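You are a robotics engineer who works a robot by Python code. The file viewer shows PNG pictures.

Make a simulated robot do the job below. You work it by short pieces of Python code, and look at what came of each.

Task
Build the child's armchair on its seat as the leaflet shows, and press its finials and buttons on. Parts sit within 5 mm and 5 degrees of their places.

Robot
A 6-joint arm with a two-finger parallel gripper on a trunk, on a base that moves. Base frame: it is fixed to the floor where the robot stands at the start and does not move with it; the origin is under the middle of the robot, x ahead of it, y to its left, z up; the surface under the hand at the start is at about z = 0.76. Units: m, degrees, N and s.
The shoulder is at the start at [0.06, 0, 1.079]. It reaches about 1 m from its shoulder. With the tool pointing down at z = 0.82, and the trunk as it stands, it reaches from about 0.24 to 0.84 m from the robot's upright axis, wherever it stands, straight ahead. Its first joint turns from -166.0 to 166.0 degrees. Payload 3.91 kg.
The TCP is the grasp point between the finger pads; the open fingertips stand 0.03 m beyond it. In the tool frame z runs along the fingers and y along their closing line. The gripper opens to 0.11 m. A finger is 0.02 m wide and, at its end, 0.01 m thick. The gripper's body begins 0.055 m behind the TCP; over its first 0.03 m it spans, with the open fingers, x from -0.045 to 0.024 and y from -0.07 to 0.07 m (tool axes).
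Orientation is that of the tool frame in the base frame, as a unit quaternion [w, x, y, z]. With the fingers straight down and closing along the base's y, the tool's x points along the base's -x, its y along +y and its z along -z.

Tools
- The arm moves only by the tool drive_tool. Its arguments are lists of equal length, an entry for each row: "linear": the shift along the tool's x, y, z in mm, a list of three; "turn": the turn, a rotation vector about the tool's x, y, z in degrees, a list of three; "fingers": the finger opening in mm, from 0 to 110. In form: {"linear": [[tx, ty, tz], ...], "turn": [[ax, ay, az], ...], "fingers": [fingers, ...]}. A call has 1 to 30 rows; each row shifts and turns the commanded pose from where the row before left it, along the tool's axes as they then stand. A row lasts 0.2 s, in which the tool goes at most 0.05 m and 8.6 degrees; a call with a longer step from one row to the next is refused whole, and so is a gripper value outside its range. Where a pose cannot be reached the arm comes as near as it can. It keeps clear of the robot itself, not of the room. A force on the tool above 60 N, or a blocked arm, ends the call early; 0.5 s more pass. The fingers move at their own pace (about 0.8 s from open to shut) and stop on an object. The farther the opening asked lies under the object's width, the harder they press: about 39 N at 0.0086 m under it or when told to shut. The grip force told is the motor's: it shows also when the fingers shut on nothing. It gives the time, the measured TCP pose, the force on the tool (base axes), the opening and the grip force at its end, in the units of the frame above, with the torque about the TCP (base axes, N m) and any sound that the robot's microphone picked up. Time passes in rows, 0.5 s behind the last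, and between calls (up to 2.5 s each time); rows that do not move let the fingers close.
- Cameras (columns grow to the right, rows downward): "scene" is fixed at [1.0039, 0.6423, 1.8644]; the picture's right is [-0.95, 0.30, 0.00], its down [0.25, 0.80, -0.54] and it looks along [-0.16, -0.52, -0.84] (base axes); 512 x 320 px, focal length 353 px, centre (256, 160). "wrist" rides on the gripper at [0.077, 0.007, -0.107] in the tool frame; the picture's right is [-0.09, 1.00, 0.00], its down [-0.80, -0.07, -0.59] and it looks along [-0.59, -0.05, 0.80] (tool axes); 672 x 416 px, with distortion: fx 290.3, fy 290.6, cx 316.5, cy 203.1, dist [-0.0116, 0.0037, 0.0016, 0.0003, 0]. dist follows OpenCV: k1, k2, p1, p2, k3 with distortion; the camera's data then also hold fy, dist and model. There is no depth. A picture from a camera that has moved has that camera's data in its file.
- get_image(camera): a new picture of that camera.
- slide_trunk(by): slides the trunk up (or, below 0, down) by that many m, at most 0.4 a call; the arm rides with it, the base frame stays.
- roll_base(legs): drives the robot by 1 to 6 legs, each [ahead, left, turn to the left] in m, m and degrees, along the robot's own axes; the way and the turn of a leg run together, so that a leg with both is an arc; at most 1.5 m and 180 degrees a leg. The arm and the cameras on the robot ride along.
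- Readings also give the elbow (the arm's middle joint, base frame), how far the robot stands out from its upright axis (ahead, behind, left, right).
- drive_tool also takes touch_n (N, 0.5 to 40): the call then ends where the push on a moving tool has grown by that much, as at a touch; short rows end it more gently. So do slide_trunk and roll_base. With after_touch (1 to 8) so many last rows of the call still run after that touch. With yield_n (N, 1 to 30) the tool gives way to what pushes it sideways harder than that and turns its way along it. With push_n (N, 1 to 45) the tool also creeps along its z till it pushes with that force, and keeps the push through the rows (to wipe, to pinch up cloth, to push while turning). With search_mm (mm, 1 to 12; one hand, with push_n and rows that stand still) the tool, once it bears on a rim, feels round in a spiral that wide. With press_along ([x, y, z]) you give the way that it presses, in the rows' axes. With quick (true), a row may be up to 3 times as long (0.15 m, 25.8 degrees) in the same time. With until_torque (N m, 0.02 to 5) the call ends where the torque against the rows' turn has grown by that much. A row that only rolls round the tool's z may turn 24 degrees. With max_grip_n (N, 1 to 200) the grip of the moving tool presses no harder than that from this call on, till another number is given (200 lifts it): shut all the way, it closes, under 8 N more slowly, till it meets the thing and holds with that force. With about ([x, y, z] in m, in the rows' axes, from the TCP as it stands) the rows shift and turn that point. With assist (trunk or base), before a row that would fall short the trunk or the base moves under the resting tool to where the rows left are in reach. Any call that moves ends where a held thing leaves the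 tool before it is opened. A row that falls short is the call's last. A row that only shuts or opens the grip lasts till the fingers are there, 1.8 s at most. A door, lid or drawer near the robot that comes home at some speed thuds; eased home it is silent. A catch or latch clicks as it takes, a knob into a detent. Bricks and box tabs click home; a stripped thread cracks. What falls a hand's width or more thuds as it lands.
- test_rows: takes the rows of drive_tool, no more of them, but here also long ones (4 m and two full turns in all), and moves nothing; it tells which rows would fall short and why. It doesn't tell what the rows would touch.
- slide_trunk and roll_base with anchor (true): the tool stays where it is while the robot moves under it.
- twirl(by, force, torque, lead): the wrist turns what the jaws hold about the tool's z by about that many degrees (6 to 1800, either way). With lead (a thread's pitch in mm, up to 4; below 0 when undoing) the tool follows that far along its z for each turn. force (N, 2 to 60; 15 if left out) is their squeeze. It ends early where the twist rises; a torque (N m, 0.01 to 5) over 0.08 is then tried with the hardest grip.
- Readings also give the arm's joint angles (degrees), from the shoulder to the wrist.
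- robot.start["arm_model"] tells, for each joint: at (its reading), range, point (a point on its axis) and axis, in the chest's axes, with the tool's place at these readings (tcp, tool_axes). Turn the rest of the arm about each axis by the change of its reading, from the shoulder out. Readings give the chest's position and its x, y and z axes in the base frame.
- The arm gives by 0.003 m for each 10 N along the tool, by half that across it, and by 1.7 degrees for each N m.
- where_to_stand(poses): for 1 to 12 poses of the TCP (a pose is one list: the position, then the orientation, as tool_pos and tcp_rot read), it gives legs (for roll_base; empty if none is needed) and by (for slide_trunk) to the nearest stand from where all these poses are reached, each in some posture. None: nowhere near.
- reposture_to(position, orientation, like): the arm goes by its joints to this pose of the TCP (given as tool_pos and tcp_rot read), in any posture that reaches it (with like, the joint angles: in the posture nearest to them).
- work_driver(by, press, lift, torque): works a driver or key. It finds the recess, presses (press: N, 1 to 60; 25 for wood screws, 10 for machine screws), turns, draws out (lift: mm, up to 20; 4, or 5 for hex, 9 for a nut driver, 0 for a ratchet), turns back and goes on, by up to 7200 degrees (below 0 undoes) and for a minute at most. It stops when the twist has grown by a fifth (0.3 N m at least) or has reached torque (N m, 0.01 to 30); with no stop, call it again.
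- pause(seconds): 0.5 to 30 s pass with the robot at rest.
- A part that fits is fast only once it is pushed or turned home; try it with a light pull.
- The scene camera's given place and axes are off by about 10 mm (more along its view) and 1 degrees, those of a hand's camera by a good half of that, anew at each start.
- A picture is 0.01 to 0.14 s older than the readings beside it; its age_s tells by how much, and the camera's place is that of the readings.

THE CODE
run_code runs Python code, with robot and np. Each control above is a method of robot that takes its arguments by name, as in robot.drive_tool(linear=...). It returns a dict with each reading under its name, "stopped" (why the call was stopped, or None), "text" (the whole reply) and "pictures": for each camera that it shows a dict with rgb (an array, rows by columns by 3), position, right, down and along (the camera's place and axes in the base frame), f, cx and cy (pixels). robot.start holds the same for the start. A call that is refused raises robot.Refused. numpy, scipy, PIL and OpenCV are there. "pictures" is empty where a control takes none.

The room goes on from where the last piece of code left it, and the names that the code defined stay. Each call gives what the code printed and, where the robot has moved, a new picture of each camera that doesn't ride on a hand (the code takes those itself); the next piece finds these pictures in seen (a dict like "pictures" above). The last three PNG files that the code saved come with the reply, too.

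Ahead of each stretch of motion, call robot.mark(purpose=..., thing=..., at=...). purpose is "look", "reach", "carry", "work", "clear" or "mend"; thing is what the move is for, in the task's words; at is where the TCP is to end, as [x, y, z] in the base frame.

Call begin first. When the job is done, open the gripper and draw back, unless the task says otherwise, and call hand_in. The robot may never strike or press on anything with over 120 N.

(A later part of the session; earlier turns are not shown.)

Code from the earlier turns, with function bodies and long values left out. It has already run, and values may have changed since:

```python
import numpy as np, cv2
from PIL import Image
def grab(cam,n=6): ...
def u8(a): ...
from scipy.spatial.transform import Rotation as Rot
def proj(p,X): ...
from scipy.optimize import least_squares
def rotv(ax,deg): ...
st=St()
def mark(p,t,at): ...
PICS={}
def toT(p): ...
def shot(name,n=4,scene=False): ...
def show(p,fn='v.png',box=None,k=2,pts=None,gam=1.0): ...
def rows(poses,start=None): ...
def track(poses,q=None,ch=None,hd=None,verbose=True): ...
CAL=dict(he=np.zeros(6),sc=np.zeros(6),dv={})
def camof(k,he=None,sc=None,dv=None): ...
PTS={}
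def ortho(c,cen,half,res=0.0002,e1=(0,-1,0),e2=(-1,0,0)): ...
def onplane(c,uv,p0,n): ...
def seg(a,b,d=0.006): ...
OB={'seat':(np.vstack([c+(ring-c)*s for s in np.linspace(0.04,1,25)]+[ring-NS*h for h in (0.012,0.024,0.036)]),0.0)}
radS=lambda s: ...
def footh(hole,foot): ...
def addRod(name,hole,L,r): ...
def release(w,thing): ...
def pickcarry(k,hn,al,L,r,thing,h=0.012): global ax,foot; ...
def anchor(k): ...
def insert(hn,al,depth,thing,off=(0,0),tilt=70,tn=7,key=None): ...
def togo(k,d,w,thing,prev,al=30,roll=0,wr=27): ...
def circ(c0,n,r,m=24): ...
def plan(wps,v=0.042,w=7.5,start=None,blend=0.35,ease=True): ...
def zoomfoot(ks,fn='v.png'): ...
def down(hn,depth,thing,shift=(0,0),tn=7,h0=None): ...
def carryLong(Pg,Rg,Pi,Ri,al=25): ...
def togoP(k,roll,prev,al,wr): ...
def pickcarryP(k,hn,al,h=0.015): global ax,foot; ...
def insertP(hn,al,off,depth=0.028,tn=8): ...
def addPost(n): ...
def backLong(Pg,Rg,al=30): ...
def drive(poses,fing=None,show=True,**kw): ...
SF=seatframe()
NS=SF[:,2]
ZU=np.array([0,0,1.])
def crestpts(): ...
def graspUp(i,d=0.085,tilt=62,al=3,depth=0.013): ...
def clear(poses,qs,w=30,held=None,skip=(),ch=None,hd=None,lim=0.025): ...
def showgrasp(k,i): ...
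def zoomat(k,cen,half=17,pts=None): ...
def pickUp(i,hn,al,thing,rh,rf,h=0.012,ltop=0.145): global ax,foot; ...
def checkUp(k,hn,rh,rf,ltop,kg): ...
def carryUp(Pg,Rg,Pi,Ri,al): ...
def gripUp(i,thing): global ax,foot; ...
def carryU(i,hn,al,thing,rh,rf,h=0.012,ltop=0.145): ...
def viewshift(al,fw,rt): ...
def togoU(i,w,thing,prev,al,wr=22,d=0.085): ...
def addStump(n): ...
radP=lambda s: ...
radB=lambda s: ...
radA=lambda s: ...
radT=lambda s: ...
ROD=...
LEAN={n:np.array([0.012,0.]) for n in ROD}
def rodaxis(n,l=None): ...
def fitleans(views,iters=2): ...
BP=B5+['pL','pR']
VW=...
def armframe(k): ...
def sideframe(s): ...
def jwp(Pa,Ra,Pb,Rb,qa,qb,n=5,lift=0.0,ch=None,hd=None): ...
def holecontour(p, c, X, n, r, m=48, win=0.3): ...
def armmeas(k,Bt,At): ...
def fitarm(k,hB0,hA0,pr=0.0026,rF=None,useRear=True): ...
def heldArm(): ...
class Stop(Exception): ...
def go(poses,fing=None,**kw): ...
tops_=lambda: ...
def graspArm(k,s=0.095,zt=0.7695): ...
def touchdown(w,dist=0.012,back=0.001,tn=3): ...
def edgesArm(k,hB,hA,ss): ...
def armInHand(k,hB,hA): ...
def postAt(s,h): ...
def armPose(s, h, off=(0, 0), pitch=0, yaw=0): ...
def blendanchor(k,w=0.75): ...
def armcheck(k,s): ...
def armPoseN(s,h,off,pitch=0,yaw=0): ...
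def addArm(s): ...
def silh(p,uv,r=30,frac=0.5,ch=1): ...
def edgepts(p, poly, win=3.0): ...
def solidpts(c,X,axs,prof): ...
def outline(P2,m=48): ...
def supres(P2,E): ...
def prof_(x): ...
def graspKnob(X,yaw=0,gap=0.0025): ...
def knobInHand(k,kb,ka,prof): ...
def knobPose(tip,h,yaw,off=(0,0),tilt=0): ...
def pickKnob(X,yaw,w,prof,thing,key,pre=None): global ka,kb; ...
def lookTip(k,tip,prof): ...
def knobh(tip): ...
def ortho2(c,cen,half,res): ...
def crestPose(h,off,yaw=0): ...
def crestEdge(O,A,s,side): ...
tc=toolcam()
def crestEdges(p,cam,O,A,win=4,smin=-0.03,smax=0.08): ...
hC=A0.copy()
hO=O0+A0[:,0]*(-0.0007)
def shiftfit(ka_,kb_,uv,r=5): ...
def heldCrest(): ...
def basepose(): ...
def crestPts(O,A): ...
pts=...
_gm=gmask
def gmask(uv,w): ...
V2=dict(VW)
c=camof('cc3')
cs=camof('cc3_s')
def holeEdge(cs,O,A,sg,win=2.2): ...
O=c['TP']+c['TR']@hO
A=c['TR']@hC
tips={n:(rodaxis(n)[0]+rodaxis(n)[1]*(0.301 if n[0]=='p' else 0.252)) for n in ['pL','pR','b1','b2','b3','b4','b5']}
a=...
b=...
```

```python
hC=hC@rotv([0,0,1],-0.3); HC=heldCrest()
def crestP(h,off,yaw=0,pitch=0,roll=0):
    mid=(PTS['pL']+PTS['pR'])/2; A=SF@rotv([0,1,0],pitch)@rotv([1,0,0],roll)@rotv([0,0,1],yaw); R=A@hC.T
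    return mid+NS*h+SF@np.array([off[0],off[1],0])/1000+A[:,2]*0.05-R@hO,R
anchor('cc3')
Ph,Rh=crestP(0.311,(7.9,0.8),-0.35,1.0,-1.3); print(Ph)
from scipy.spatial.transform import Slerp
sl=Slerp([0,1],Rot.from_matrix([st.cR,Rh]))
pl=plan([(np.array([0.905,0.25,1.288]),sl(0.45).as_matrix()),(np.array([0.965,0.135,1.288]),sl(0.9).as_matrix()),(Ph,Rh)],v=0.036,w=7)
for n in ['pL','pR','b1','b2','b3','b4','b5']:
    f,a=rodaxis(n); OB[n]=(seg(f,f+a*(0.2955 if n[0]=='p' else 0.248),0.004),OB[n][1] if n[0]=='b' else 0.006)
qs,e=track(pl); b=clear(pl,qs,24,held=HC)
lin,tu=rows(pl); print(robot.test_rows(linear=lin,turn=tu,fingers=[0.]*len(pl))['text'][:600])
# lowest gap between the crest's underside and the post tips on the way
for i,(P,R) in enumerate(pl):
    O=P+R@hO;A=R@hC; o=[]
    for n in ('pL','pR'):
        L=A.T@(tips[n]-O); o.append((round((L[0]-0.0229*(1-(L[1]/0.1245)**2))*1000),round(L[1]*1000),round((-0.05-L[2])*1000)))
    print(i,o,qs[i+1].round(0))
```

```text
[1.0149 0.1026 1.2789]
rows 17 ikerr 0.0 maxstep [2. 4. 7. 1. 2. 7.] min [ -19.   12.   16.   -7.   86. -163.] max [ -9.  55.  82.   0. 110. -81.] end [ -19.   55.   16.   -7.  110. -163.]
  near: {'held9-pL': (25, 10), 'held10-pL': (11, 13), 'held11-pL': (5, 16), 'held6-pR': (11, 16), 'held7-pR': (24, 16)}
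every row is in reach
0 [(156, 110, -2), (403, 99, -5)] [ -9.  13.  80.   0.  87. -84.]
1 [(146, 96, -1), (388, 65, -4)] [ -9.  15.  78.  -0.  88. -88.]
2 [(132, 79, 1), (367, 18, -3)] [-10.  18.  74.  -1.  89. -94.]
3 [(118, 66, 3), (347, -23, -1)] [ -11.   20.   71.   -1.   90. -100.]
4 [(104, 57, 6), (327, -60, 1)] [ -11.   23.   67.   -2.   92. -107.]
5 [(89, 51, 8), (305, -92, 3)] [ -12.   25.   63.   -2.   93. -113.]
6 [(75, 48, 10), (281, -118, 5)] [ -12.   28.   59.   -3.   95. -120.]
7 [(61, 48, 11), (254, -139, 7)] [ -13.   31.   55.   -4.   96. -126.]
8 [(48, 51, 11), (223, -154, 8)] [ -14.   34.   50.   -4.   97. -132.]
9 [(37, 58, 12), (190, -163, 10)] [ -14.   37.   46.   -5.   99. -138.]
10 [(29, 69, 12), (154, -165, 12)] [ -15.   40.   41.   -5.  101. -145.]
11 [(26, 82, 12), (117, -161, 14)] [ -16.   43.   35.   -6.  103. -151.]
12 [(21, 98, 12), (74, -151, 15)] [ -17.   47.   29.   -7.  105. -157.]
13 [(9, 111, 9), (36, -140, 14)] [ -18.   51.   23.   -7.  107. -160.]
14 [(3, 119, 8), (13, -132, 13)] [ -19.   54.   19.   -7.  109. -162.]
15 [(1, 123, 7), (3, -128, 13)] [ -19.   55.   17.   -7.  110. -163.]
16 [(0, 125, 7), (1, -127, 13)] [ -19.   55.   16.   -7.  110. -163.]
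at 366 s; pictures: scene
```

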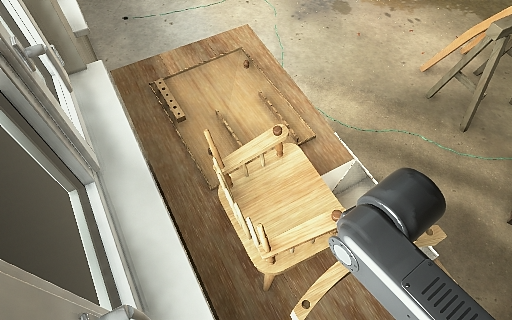

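```python
Ph,Rh=crestP(0.3125,(7.9,0.8),-0.35,1.0,-1.3)
pl=plan([(np.array([0.905,0.25,1.294]),sl(0.45).as_matrix()),(np.array([0.968,0.135,1.294]),sl(0.9).as_matrix()),(Ph,Rh)],v=0.036,w=7)
qs,e=track(pl); assert e<0.5
lin,tu=rows(pl); t=robot.test_rows(linear=lin,turn=tu,fingers=[0.]*len(pl))['text']; assert 'every row' in t
mark('carry','crest rail',Ph); go(pl,0); shot('ch0',8); PICS['ch0_s']=toT(grab('scene',16))
c=camof('ch0'); cs=camof('ch0_s'); print((c['TP']-st.cP)*1000,np.degrees(Rot.from_matrix(c['TR']@st.cR.T).as_rotvec()))
O=c['TP']+c['TR']@hO; A=c['TR']@hC
show(cs,'s.png',box=(150,60,350,290),k=5,pts=proj(cs,crestPts(O,A))); show(c,'v.png',k=2)
```

```text
rows 17 ikerr 0.0 maxstep [1. 4. 7. 1. 2. 6.] min [ -19.   12.   16.   -7.   86. -163.] max [ -9.  55.  82.   0. 110. -81.] end [ -19.   55.   16.   -7.  110. -163.]
t 370.6 P [1.0169 0.1028 1.2812] w 23.5 grip 38.5 F [ 0.7  0.8 -2.8] T [ 0.03 -0.03  0.01] q [ -20.   54.   17.   -7.  110. -163.] | None
[1.352  0.2968 1.0797] [ 0.1408  0.2037 -0.157 ]
at 371 s; pictures: scene, s.png, v.png
```

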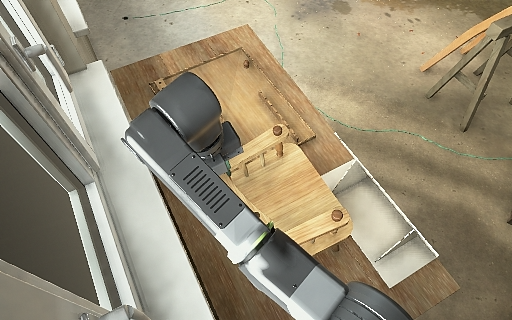

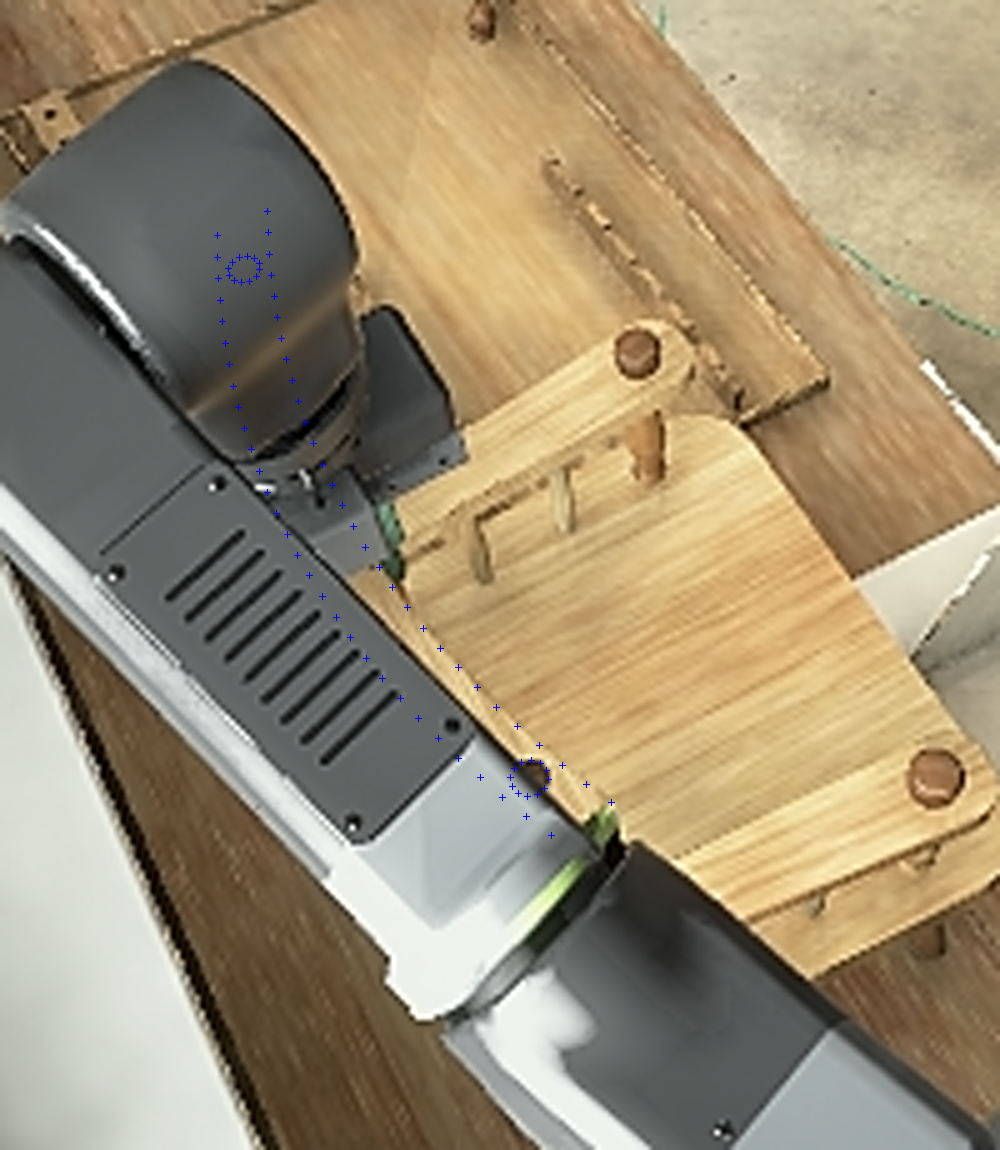

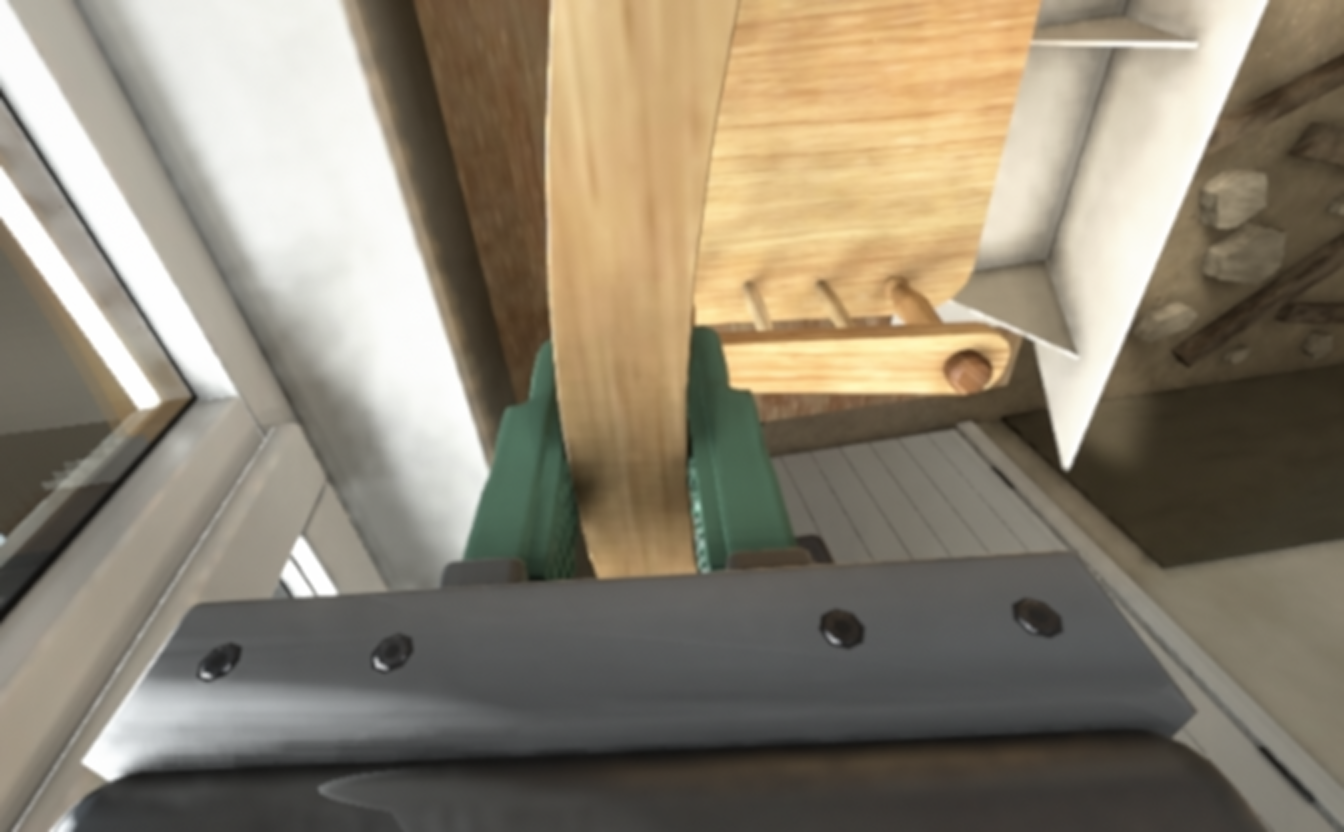

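```python
def halfHole(cs,O,A,sel):
    P2=proj(cs,circ(O+A[:,1]*0.1245,A[:,2],0.0065,48)); d=np.zeros(2)
    for it in range(3):
        E=edgepts(cs,P2+d,1.8); E=E[sel(E)]
        s=least_squares(lambda d:supres(P2+d,E),d,loss='soft_l1',f_scale=0.3); d=s.x
    return P2.mean(0)+d,d,len(E),P2+d
uv,d,n,P2=halfHole(cs,O,A,lambda E:(E[:,2:]@np.array([0.72,-0.69]))>0.3)
X=onplane(cs,uv,O,A[:,2]); print(uv,d,n,'hole seen - model, seat axes mm',(SF.T@(X-(O+A[:,1]*0.1245))*1000).round(2))
def gaps(P,R):
    O=P+R@hO;A=R@hC
    return {n:(SF.T@(O+A[:,1]*0.1245*sg-A[:,2]*0.05-tips[n])*1000).round(2) for n,sg in (('pL',1),('pR',-1))}
print('fused',gaps(c['TP'],c['TR'])); print('cmd',gaps(st.cP,st.cR))
a=show(cs,None,box=(244,203,268,227),k=25,pts=P2[::3])
pts=[]
for n in ['aL1','aL2','stL']:
    f,ax=rodaxis(n); pts+=list(proj(c,f+ax*np.linspace(0,0.07,8)[:,None]))
bt=OB['butL'][0]; print(bt)
pts+=list(proj(c,np.vstack([circ(bt[0],NS,0.013,16)])))
b=show(c,None,box=(360,125,520,225),k=6,pts=pts)
Image.fromarray(np.hstack([a,b])).save('s.png')
```

```text
[255.7756 215.0225] [ 0.3752 -0.1985] 19 hole seen - model, seat axes mm [-0.75  0.01  0.02]
fused {'pL': array([ 1.4 ,  0.56, 10.4 ]), 'pR': array([ 0.94,  2.84, 15.37])}
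cmd {'pL': array([-0.02,  0.12,  8.78]), 'pR': array([ 0.12,  2.4 , 14.42])}
[[0.7872 0.2397 1.093 ]
 [0.7873 0.2397 1.094 ]]
at 371 s; pictures: s.png
```

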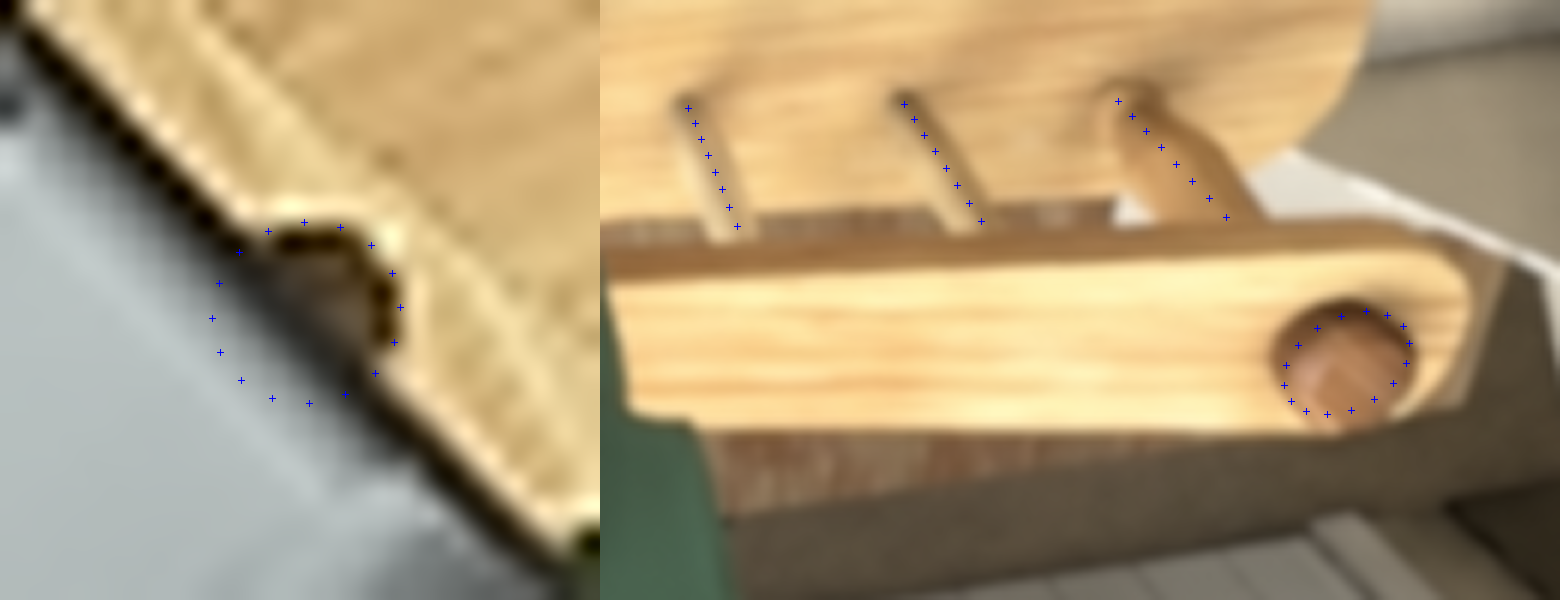

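```python
blendanchor('ch0',0.35)
KEY=np.array([ # h, offx, offy, yaw, pitch, roll
[0.3125,7.9,0.8,-0.35,1.0,-1.3],[0.3045,7.85,0.7,-0.35,1.0,-1.3],[0.3015,7.85,0.2,-0.35,1.0,-1.3],[0.2985,7.85,-1.0,-0.35,1.0,-1.3],[0.294,7.6,-0.9,-0.35,1.1,-1.1],
[0.282,7.0,-0.4,-0.25,1.3,-0.3],[0.268,6.0,0.2,0.1,1.25,0],[0.258,5.5,0.4,0.3,1.2,0],[0.246,5.1,0.4,0.3,1.15,0],[0.238,3.0,0.2,0.1,0.7,0],[0.232,1.0,0,0,0.2,0],[0.226,0.5,0,0,0.1,0]])
def crestAt(h):
    k=[np.interp(h,KEY[::-1,0],KEY[::-1,j]) for j in range(1,6)]; return crestP(h,k[:2],*k[2:])
hs=[0.310,0.3075,0.3055,0.304,0.3027,0.3015,0.3003,0.2991,0.2979,0.2967,0.2952,0.2934,0.2912,0.2885,0.285,0.281,0.277,0.273,0.269,0.265,0.262,0.260]
pl=[crestAt(h) for h in hs]; qs,e=track(pl)
mark('carry','crest rail',crestAt(0.233)[0]); r=drive(pl,0,touch_n=2.5)
shot('ch1',8); PICS['ch1_s']=toT(grab('scene',12)); c=camof('ch1'); cs=camof('ch1_s')
print('fused',gaps(c['TP'],c['TR'])); print('cmd',gaps(st.cP,st.cR))
O=c['TP']+c['TR']@hO; A=c['TR']@hC
a=show(cs,None,box=(190,150,300,270),k=7,pts=proj(cs,crestPts(O,A)))
d=u8(128+2*(PICS['ch1']['rgb']-PICS['ch0']['rgb'])); Image.fromarray(np.hstack([a,np.vstack([show(c,None,k=1),d,np.zeros((8,672,3),np.uint8)])])).save('s.png')
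```

```text
rows 22 ikerr 0.0 maxstep [0. 0. 1. 0. 1. 0.] min [ -20.   54.   17.   -7.  102. -163.] max [ -19.   54.   27.   -7.  110. -163.] end [ -19.   54.   27.   -7.  102. -163.]
t 375.4 P [1.0072 0.1021 1.2274] w 23.5 grip 39.0 F [-0.5  0.3 -2.7] T [-0.01  0.    0.01] q [ -19.   53.   28.   -7.  101. -163.] | None
fused {'pL': array([ -3.37,   0.47, -42.08]), 'pR': array([ -1.07,   2.69, -40.63])}
cmd {'pL': array([ -3.59,  -0.29, -40.87]), 'pR': array([ -0.9 ,   1.93, -40.93])}
at 375 s; pictures: scene, s.png
```

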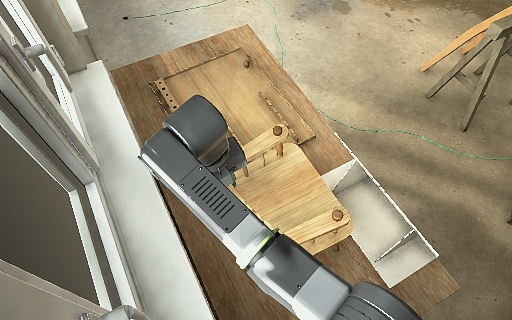

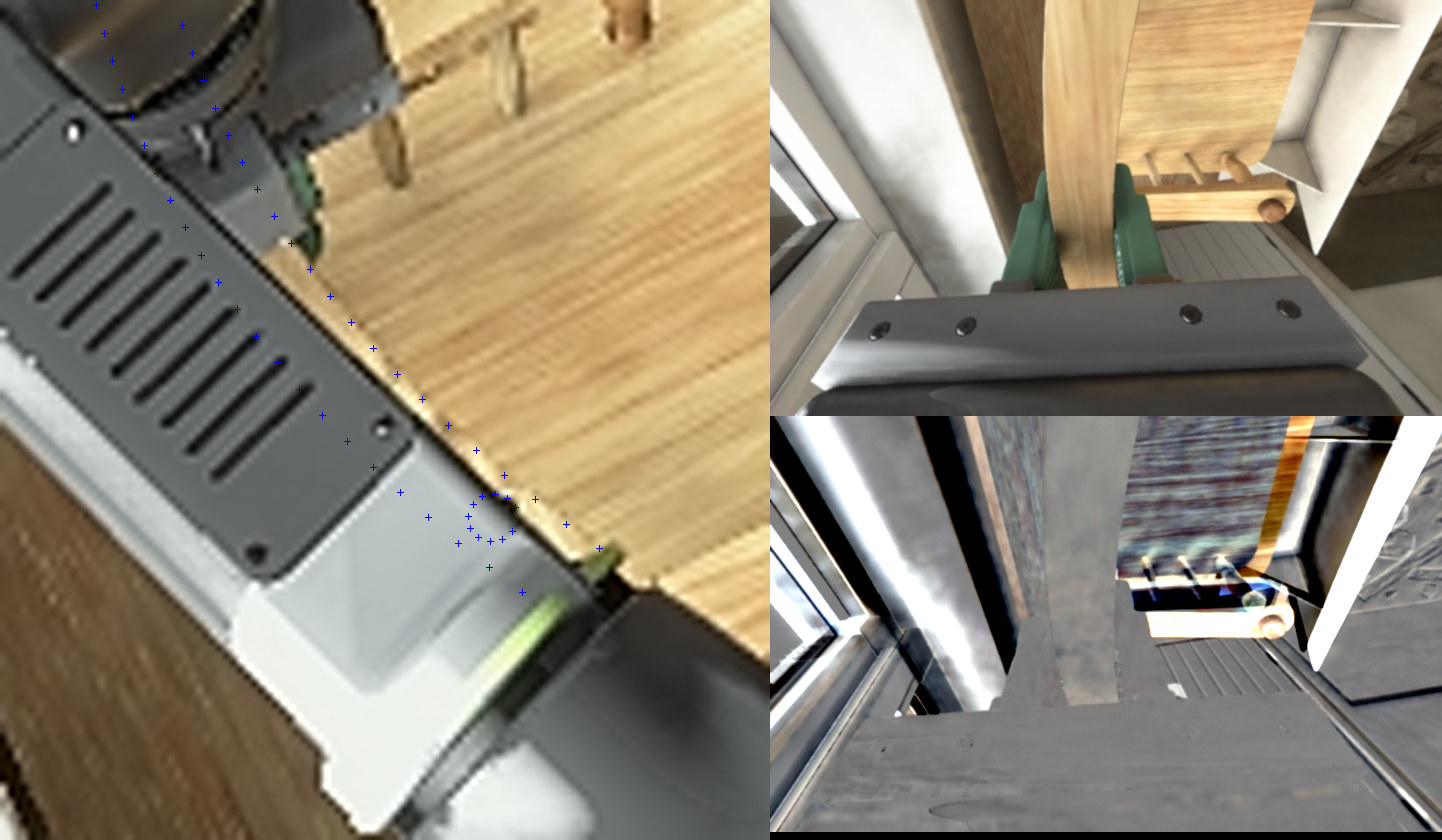

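```python
blendanchor('ch1',0.35)
hs=[0.2575,0.2555,0.254,0.2527,0.2515,0.2503,0.249,0.2476,0.246,0.2442,0.2424,0.2406,0.2388,0.2372,0.2358,0.2346,0.2335,0.2325,0.2315,0.2305,0.2295,0.2285,0.2275]
pl=[crestAt(h) for h in hs]; qs,e=track(pl)
r=drive(pl,0,touch_n=3)
shot('ch2',8); PICS['ch2_s']=toT(grab('scene',12)); c=camof('ch2'); cs=camof('ch2_s')
print('fused',gaps(c['TP'],c['TR'])); print('cmd',gaps(st.cP,st.cR))
O=c['TP']+c['TR']@hO; A=c['TR']@hC
a=show(cs,None,box=(190,150,300,270),k=7,pts=proj(cs,crestPts(O,A)))
d=u8(np.clip(128+2*(PICS['ch2']['rgb']-PICS['ch1']['rgb']),0,255)); Image.fromarray(np.hstack([a,np.vstack([show(c,None,k=1),d,np.zeros((8,672,3),np.uint8)])])).save('s.png')
```

```text
rows 23 ikerr 0.0 maxstep [0. 0. 0. 0. 0. 0.] min [ -19.   53.   27.   -7.   96. -163.] max [ -18.   53.   33.   -6.  101. -163.] end [ -18.   53.   33.   -6.   96. -163.]
t 379.8 P [1.0006 0.1012 1.2038] w 23.5 grip 39.0 F [ 0.7 -0.1 -2.8] T [-0.   -0.01 -0.03] q [ -18.   53.   32.   -6.   97. -163.] | stopped in row 19: the force on the tool changed by as much as was asked; the commanded po
fused {'pL': array([ -6.73,  -0.71, -67.06]), 'pR': array([ -4.67,   1.51, -66.69])}
cmd {'pL': array([ -6.95,  -0.58, -66.41]), 'pR': array([ -5.39,   1.63, -66.45])}
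at 380 s; pictures: scene, s.png
```

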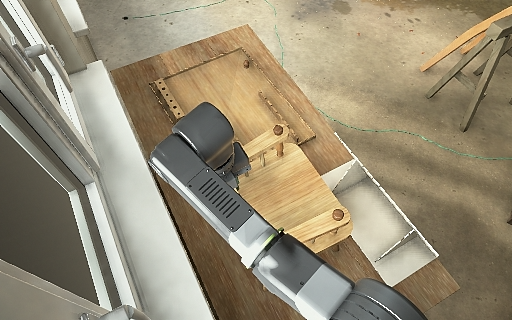

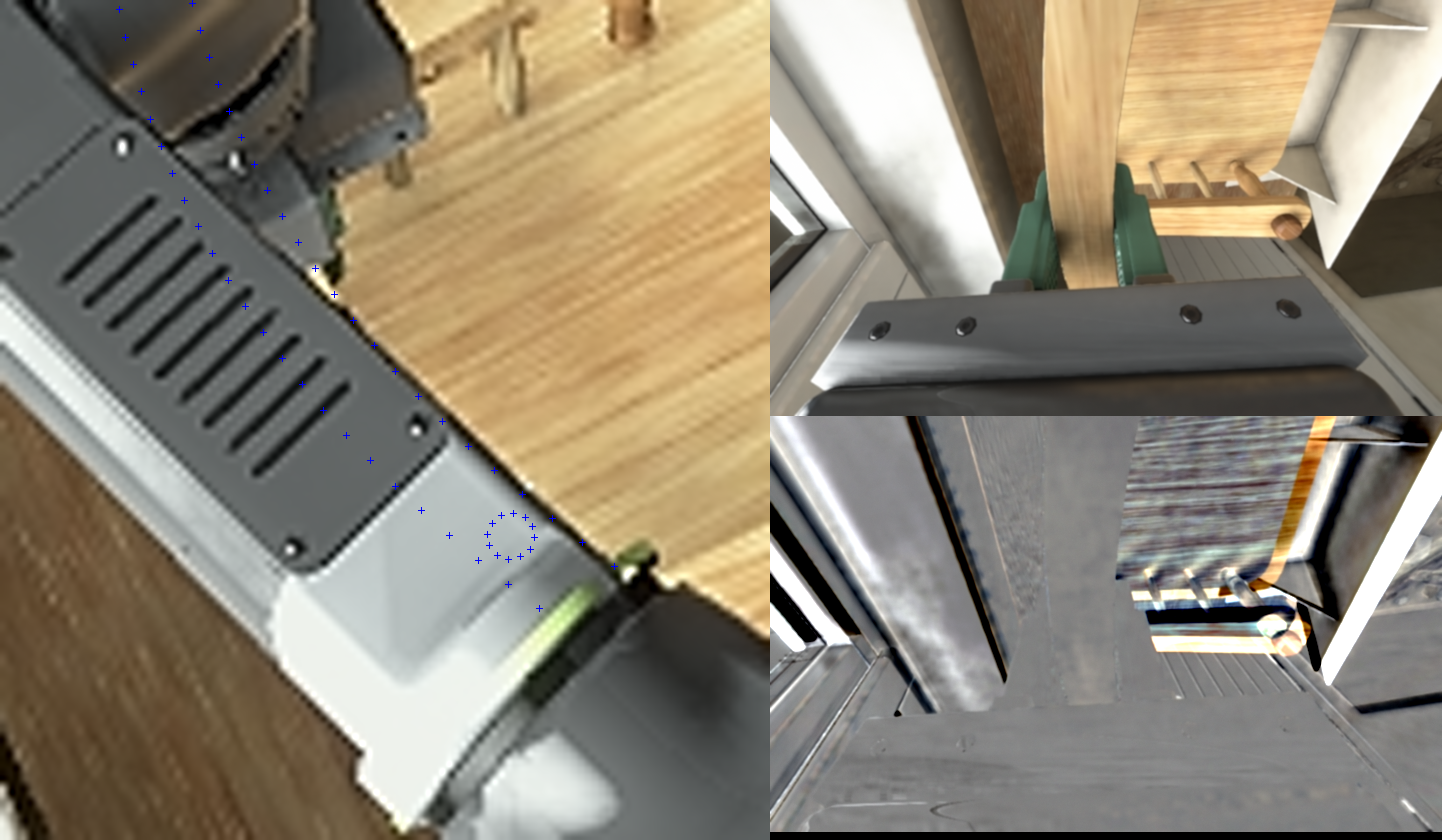

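```python
blendanchor('ch2',0.35)
pl=[crestP(h,(o,0),0,p) for h,o,p in [(0.2338,0.6,0.15),(0.2332,0,0),(0.2325,-0.2,0),(0.2318,-0.2,0),(0.2311,-0.2,0),(0.2304,-0.2,0),(0.2297,-0.2,0),(0.229,-0.2,0),(0.2283,-0.2,0),(0.2276,-0.2,0),(0.227,-0.2,0)]]
mark('work','crest rail',crestP(0.233,(0,0))[0]); r=drive(pl,0,touch_n=10)
shot('ch3',8); c=camof('ch3'); print('fused',gaps(c['TP'],c['TR'])); print('cmd',gaps(st.cP,st.cR))
d=u8(np.clip(128+3*(PICS['ch3']['rgb']-PICS['ch2']['rgb']),0,255)); Image.fromarray(np.hstack([show(c,None,k=1),d])).save('s.png')
```

```text
t 382.0 P [0.9999 0.1018 1.2047] w 23.5 grip 38.9 F [0.7 0.7 0.2] T [-0.01  0.    0.01] q [ -18.   53.   32.   -6.   97. -164.] | stopped in row 8: the force on the tool changed by as much as was asked; the commanded pos
fused {'pL': array([ -8.89,   0.05, -66.43]), 'pR': array([ -6.92,   2.27, -65.83])}
cmd {'pL': array([ -8.83,  -0.65, -65.68]), 'pR': array([ -7.27,   1.57, -65.71])}
at 382 s; pictures: scene, s.png
```

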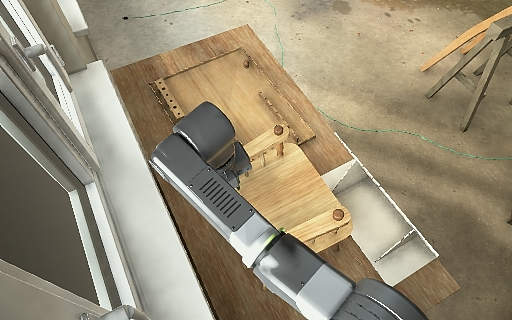

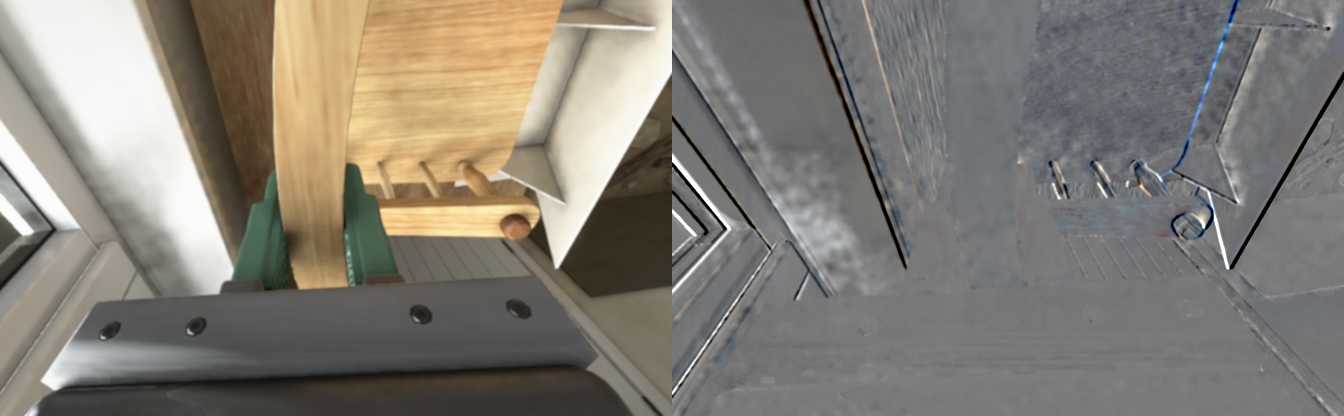

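```python
release(46,'crest rail'); shot('ch4',8); c=camof('ch4'); print(st.w,st.F,st.r.get('heard'))
for k in ('ch3','ch4'):
    E=crestEdges(PICS[k],tc,hO,hC,5 if k=='ch3' else 18)
    for side,e in E.items():
        X=np.array([onplane(tc,uv,hO,hC[:,2]) for uv in e[:,1:]]); L=(X-hO)@hC
        d=L[:,0]-(0.0229*(1-(L[:,1]/0.1245)**2)+side*0.0116)
        print(k,side,[(int(round(a*1000)),float(round(b*1000,1))) for a,b in zip(L[::5,1],d[::5])])
Image.fromarray(np.hstack([show(PICS['ch3'],None,k=1),show(c,None,k=1)])).save('s.png')
```

```text
46.4 [ 0.12   -0.4308 -0.3   ] None
ch3 -1 [(-76, 0.6), (-66, 0.7), (-56, 0.1), (-46, 0.2), (-36, 0.6), (-26, 0.3), (-16, 0.4), (-6, 0.3), (4, -0.3), (14, -0.4)]
ch3 1 [(-78, 0.2), (-68, 0.2), (-58, 0.3), (-48, 0.2), (-38, 0.3), (-28, 0.2), (-18, 0.3), (-8, 0.2), (2, 1.0), (12, 0.3)]
ch4 -1 [(-71, -2.3), (-45, 3.4), (-33, -5.1), (-23, -5.6), (-15, 6.0), (-4, -2.1), (6, 3.4), (15, -7.0)]
ch4 1 [(-78, 0.4), (-66, 4.5), (-56, 2.7), (-38, -0.9), (-28, -1.0), (-18, -2.3), (-8, -2.2), (2, -2.2), (11, -2.1)]
at 383 s; pictures: scene, s.png
```

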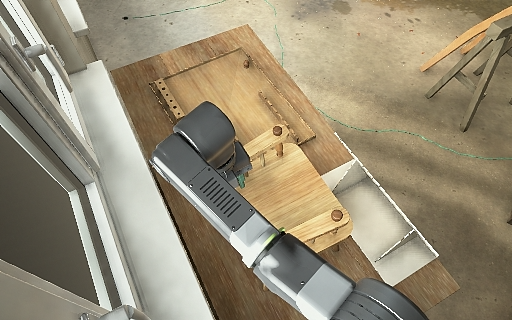

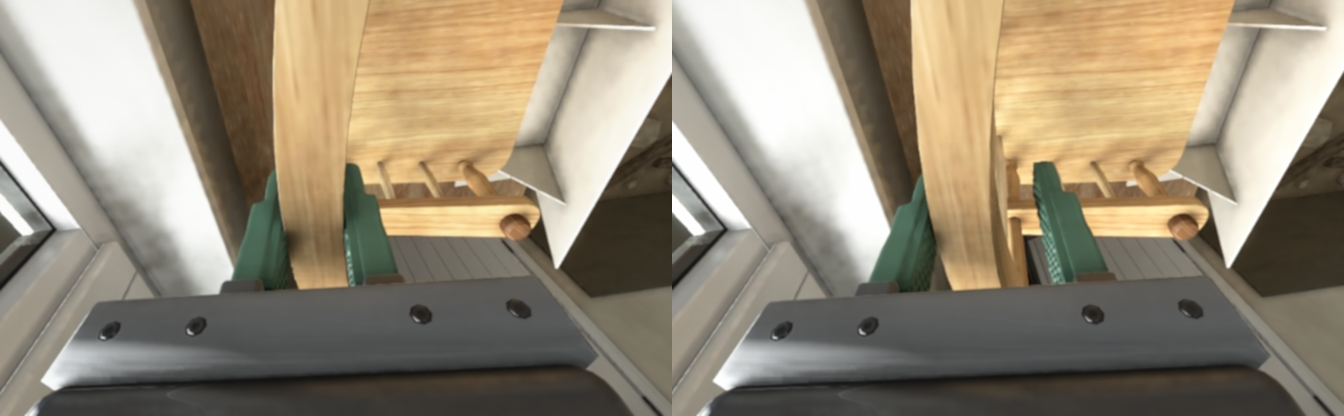

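```python
def fitCrestTop(k,O,A,win=4):
    for it in range(3):
        E=crestEdges(PICS[k],tc,O,A,win if it==0 else 2.5); rr=[]
        def res(x):
            r=[]; O2=O+A[:,0]*x[0]+A[:,2]*x[2]; A2=A@rotv([0,0,1],x[1])
            for side,e in E.items():
                X=np.array([onplane(tc,uv,O2,A2[:,2]) for uv in e[:,1:]]); L=(X-O2)@A2
                r.append((L[:,0]-(0.0229*(1-(L[:,1]/0.1245)**2)+side*0.0116))/0.0002)
            return np.concatenate(r)
        s=least_squares(res,[0,1e-6,0],x_scale=[0.001,0.3,0.001],loss='cauchy'); O=O+A[:,0]*s.x[0]+A[:,2]*s.x[2]; A=A@rotv([0,0,1],s.x[1])
    return O,A,np.median(np.abs(s.fun))
for k,d in (('ch3',0),('ch4',0.0095)):
    O,A,m=fitCrestTop(k,hO+hC[:,0]*d,hC); print(k,(hC.T@(O-hO)*1000).round(2),np.degrees(Rot.from_matrix(hC.T@A).as_rotvec()).round(2),m)
c=camof('ch4'); Ow=c['TP']+c['TR']@O; mid=(PTS['pL']+PTS['pR'])/2; print((SF.T@(Ow-mid)*1000).round(1))
show(c,'s.png',box=(180,0,560,300),k=3.5,pts=proj(tc,crestPts(O,A)))
```

```text
ch3 [0.23 0.   0.02] [-0.   -0.    0.04] 0.4947661402669983
ch4 [ 9.62  0.   -2.28] [-0.    0.   -0.07] 0.3441564310919772
[  9.3   0.9 282.5]
at 383 s; pictures: s.png
```

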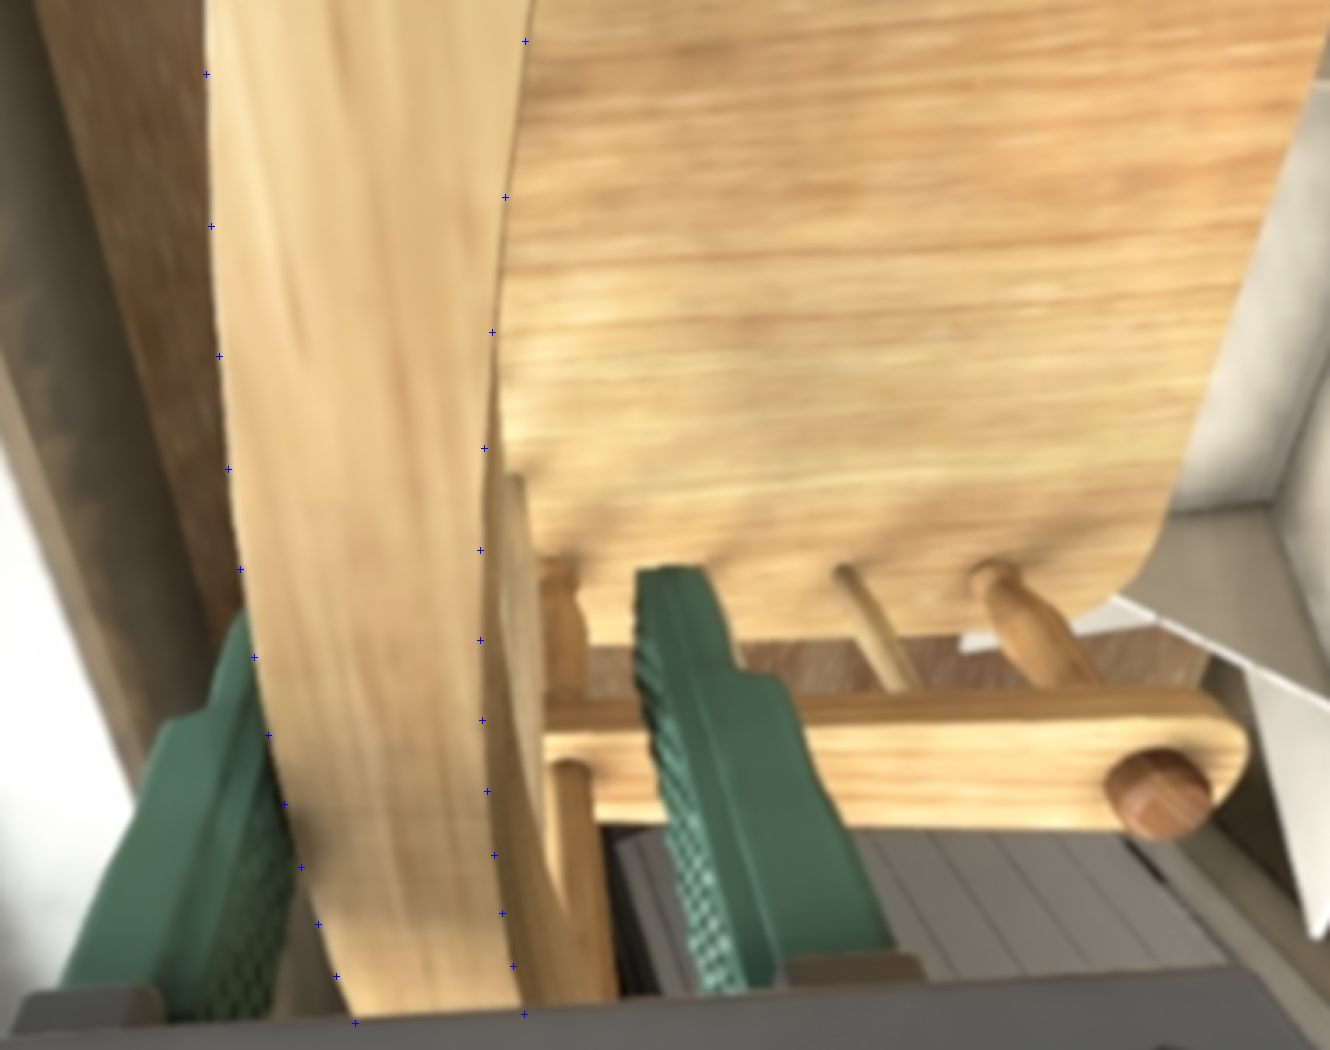

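```python
LF=OB['leaflet'][0]; print(LF.min(0),LF.max(0))
cen=np.array([0.535,0.21,0.89])
best=[]
for k in PICS:
    if 'dist' in PICS[k]:
        cc=camof(k); uv=proj(cc,cen)[0]; d=cen-cc['position']
        if d@cc['along']>0 and 60<uv[0]<610 and 20<uv[1]<400 and cc['position'][0]<0.55: best.append((k,np.linalg.norm(d).round(2),uv.round(0),cc['position'].round(2)))
print(best)
show(PICS['w0'],'a.png',k=2); show(PICS['w1'],'b.png',k=2); show(PICS['w2'],'c.png',k=2)
```

```text
[0.5047 0.0039 0.7552] [0.6119 0.4217 1.0271]
[('w0', np.float64(0.42), array([360., 108.]), array([0.39, 0.19, 1.29])), ('w1', np.float64(0.41), array([256.,  55.]), array([0.48, 0.29, 1.29]))]
at 383 s; pictures: a.png, b.png, c.png
```

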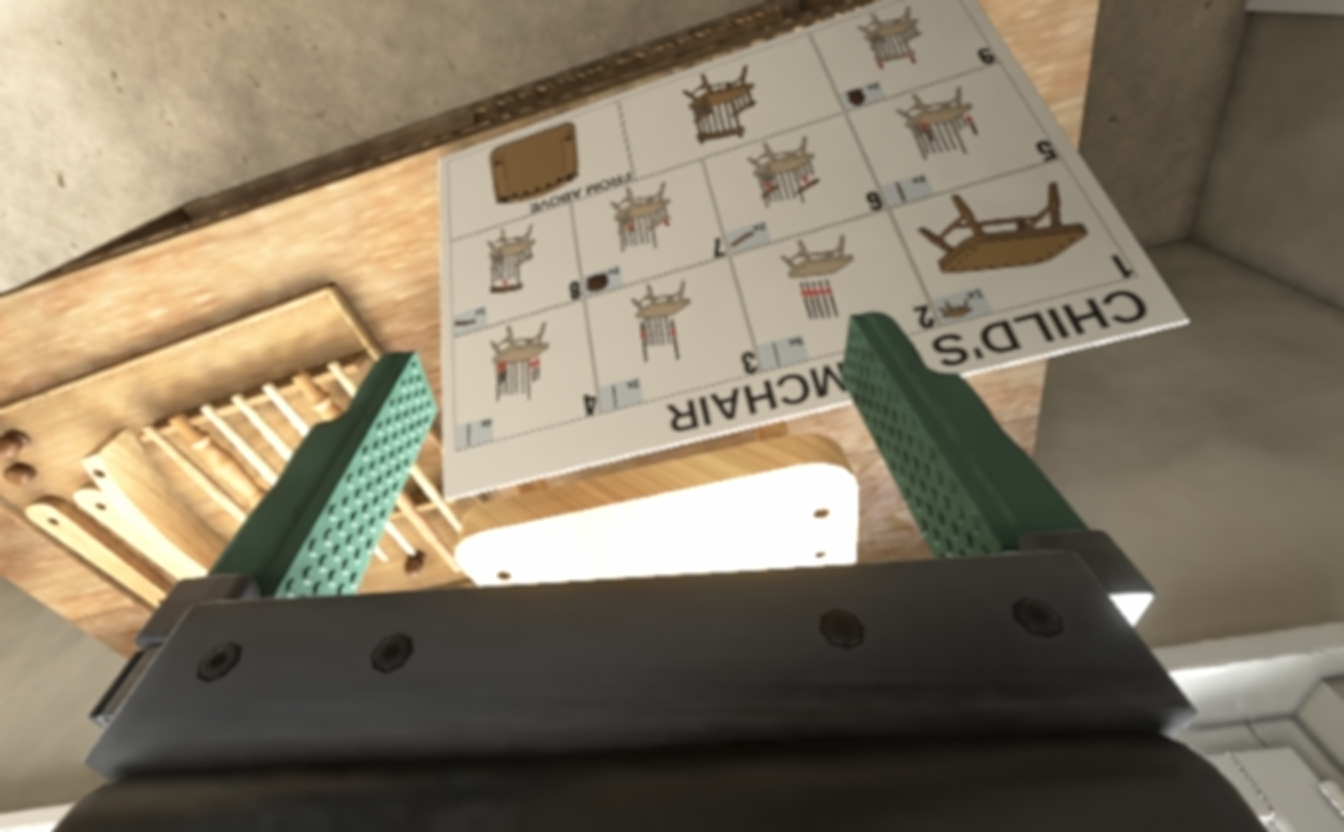

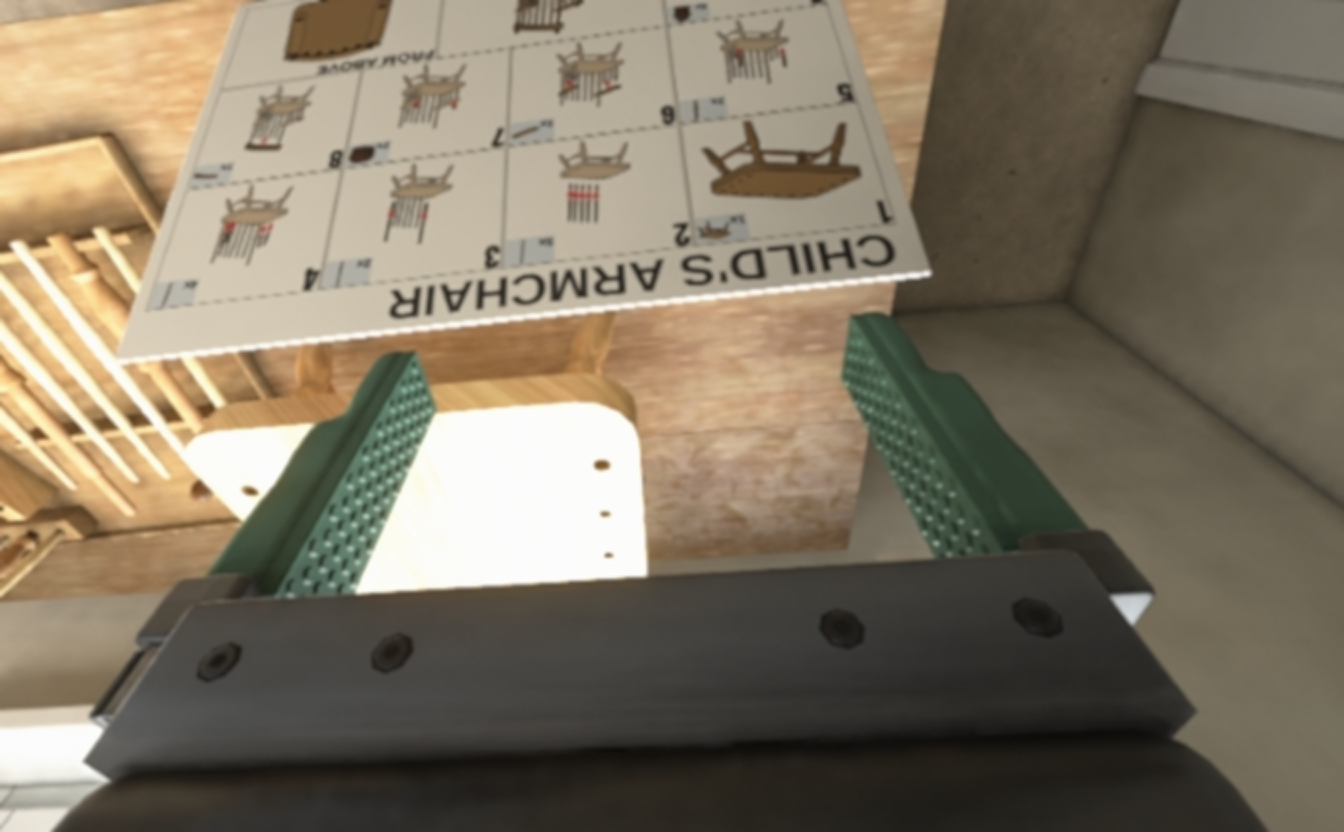

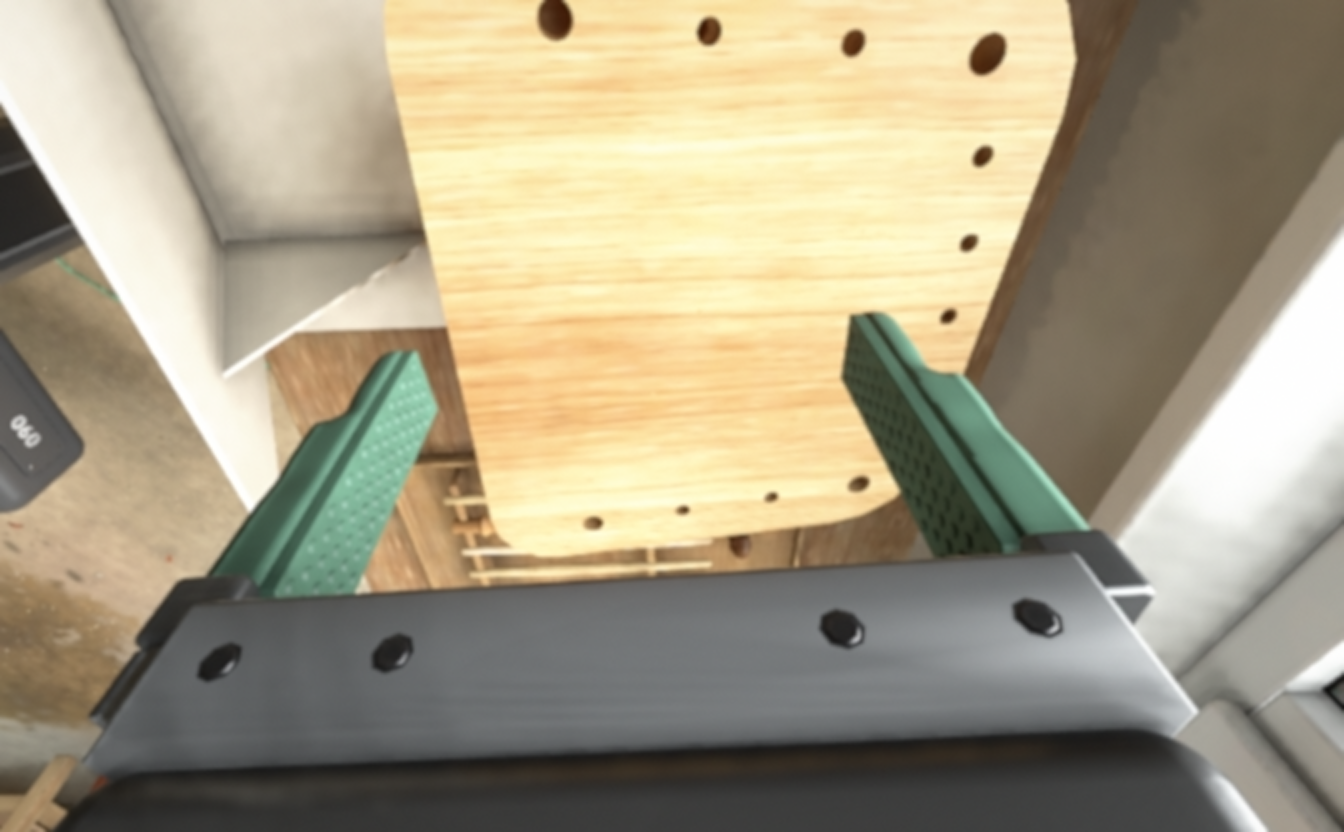

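```python
print(PTS['fin10'],PTS['fin20']); print(BP)
FV={}
for n in ('fin10','fin20'):
    X=np.r_[PTS[n][:2],0.7663+0.018]; o=[]
    for k in PICS:
        if 'dist' in PICS[k]:
            cc=camof(k); d=X-cc['position']; uv=proj(cc,X)[0]
            if d@cc['along']>0.05 and 10<uv[0]<662 and 10<uv[1]<406 and np.linalg.norm(d)<0.3 and (_gm(uv,PICS[k]['w']) or uv[0]>610): o.append((round(float(np.linalg.norm(d)),3),k,round(float(np.degrees(np.arccos(-d[2]/np.linalg.norm(d)))))))
    o.sort(); FV[n]=o; print(n,o[:14])
rowsI=[]
for n in FV:
    ims=[]
    for _,k,_a in FV[n][:7]:
        cc=camof(k); X=np.r_[PTS[n][:2],0.7663+0.018]; d=X-cc['position']; d/=np.linalg.norm(d); e1=np.cross(d,ZU); e1/=np.linalg.norm(e1); e2=np.cross(d,e1)
        im=u8(ortho(cc,X,0.027,0.00027,e1=e1,e2=e2))[:200,:200].copy(); cv2.putText(im,k,(2,14),0,0.5,(255,0,0)); ims.append(im)
    while len(ims)<7: ims.append(np.zeros((200,200,3),np.uint8))
    rowsI.append(np.hstack(ims))
Image.fromarray(np.vstack(rowsI)).save('v.png')
```

```text
[ 0.9175 -0.2704  0.781 ] [ 0.5982 -0.6137  0.781 ]
['b1', 'b2', 'b3', 'b4', 'b5', 'pL', 'pR']
fin10 [(0.297, 'gu0', 48), (0.297, 'gu0c', 48)]
fin20 [(0.125, 'gbut1', 23), (0.125, 'gbut1c', 24), (0.184, 'pb1', 16)]
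at 383 s; pictures: v.png
```

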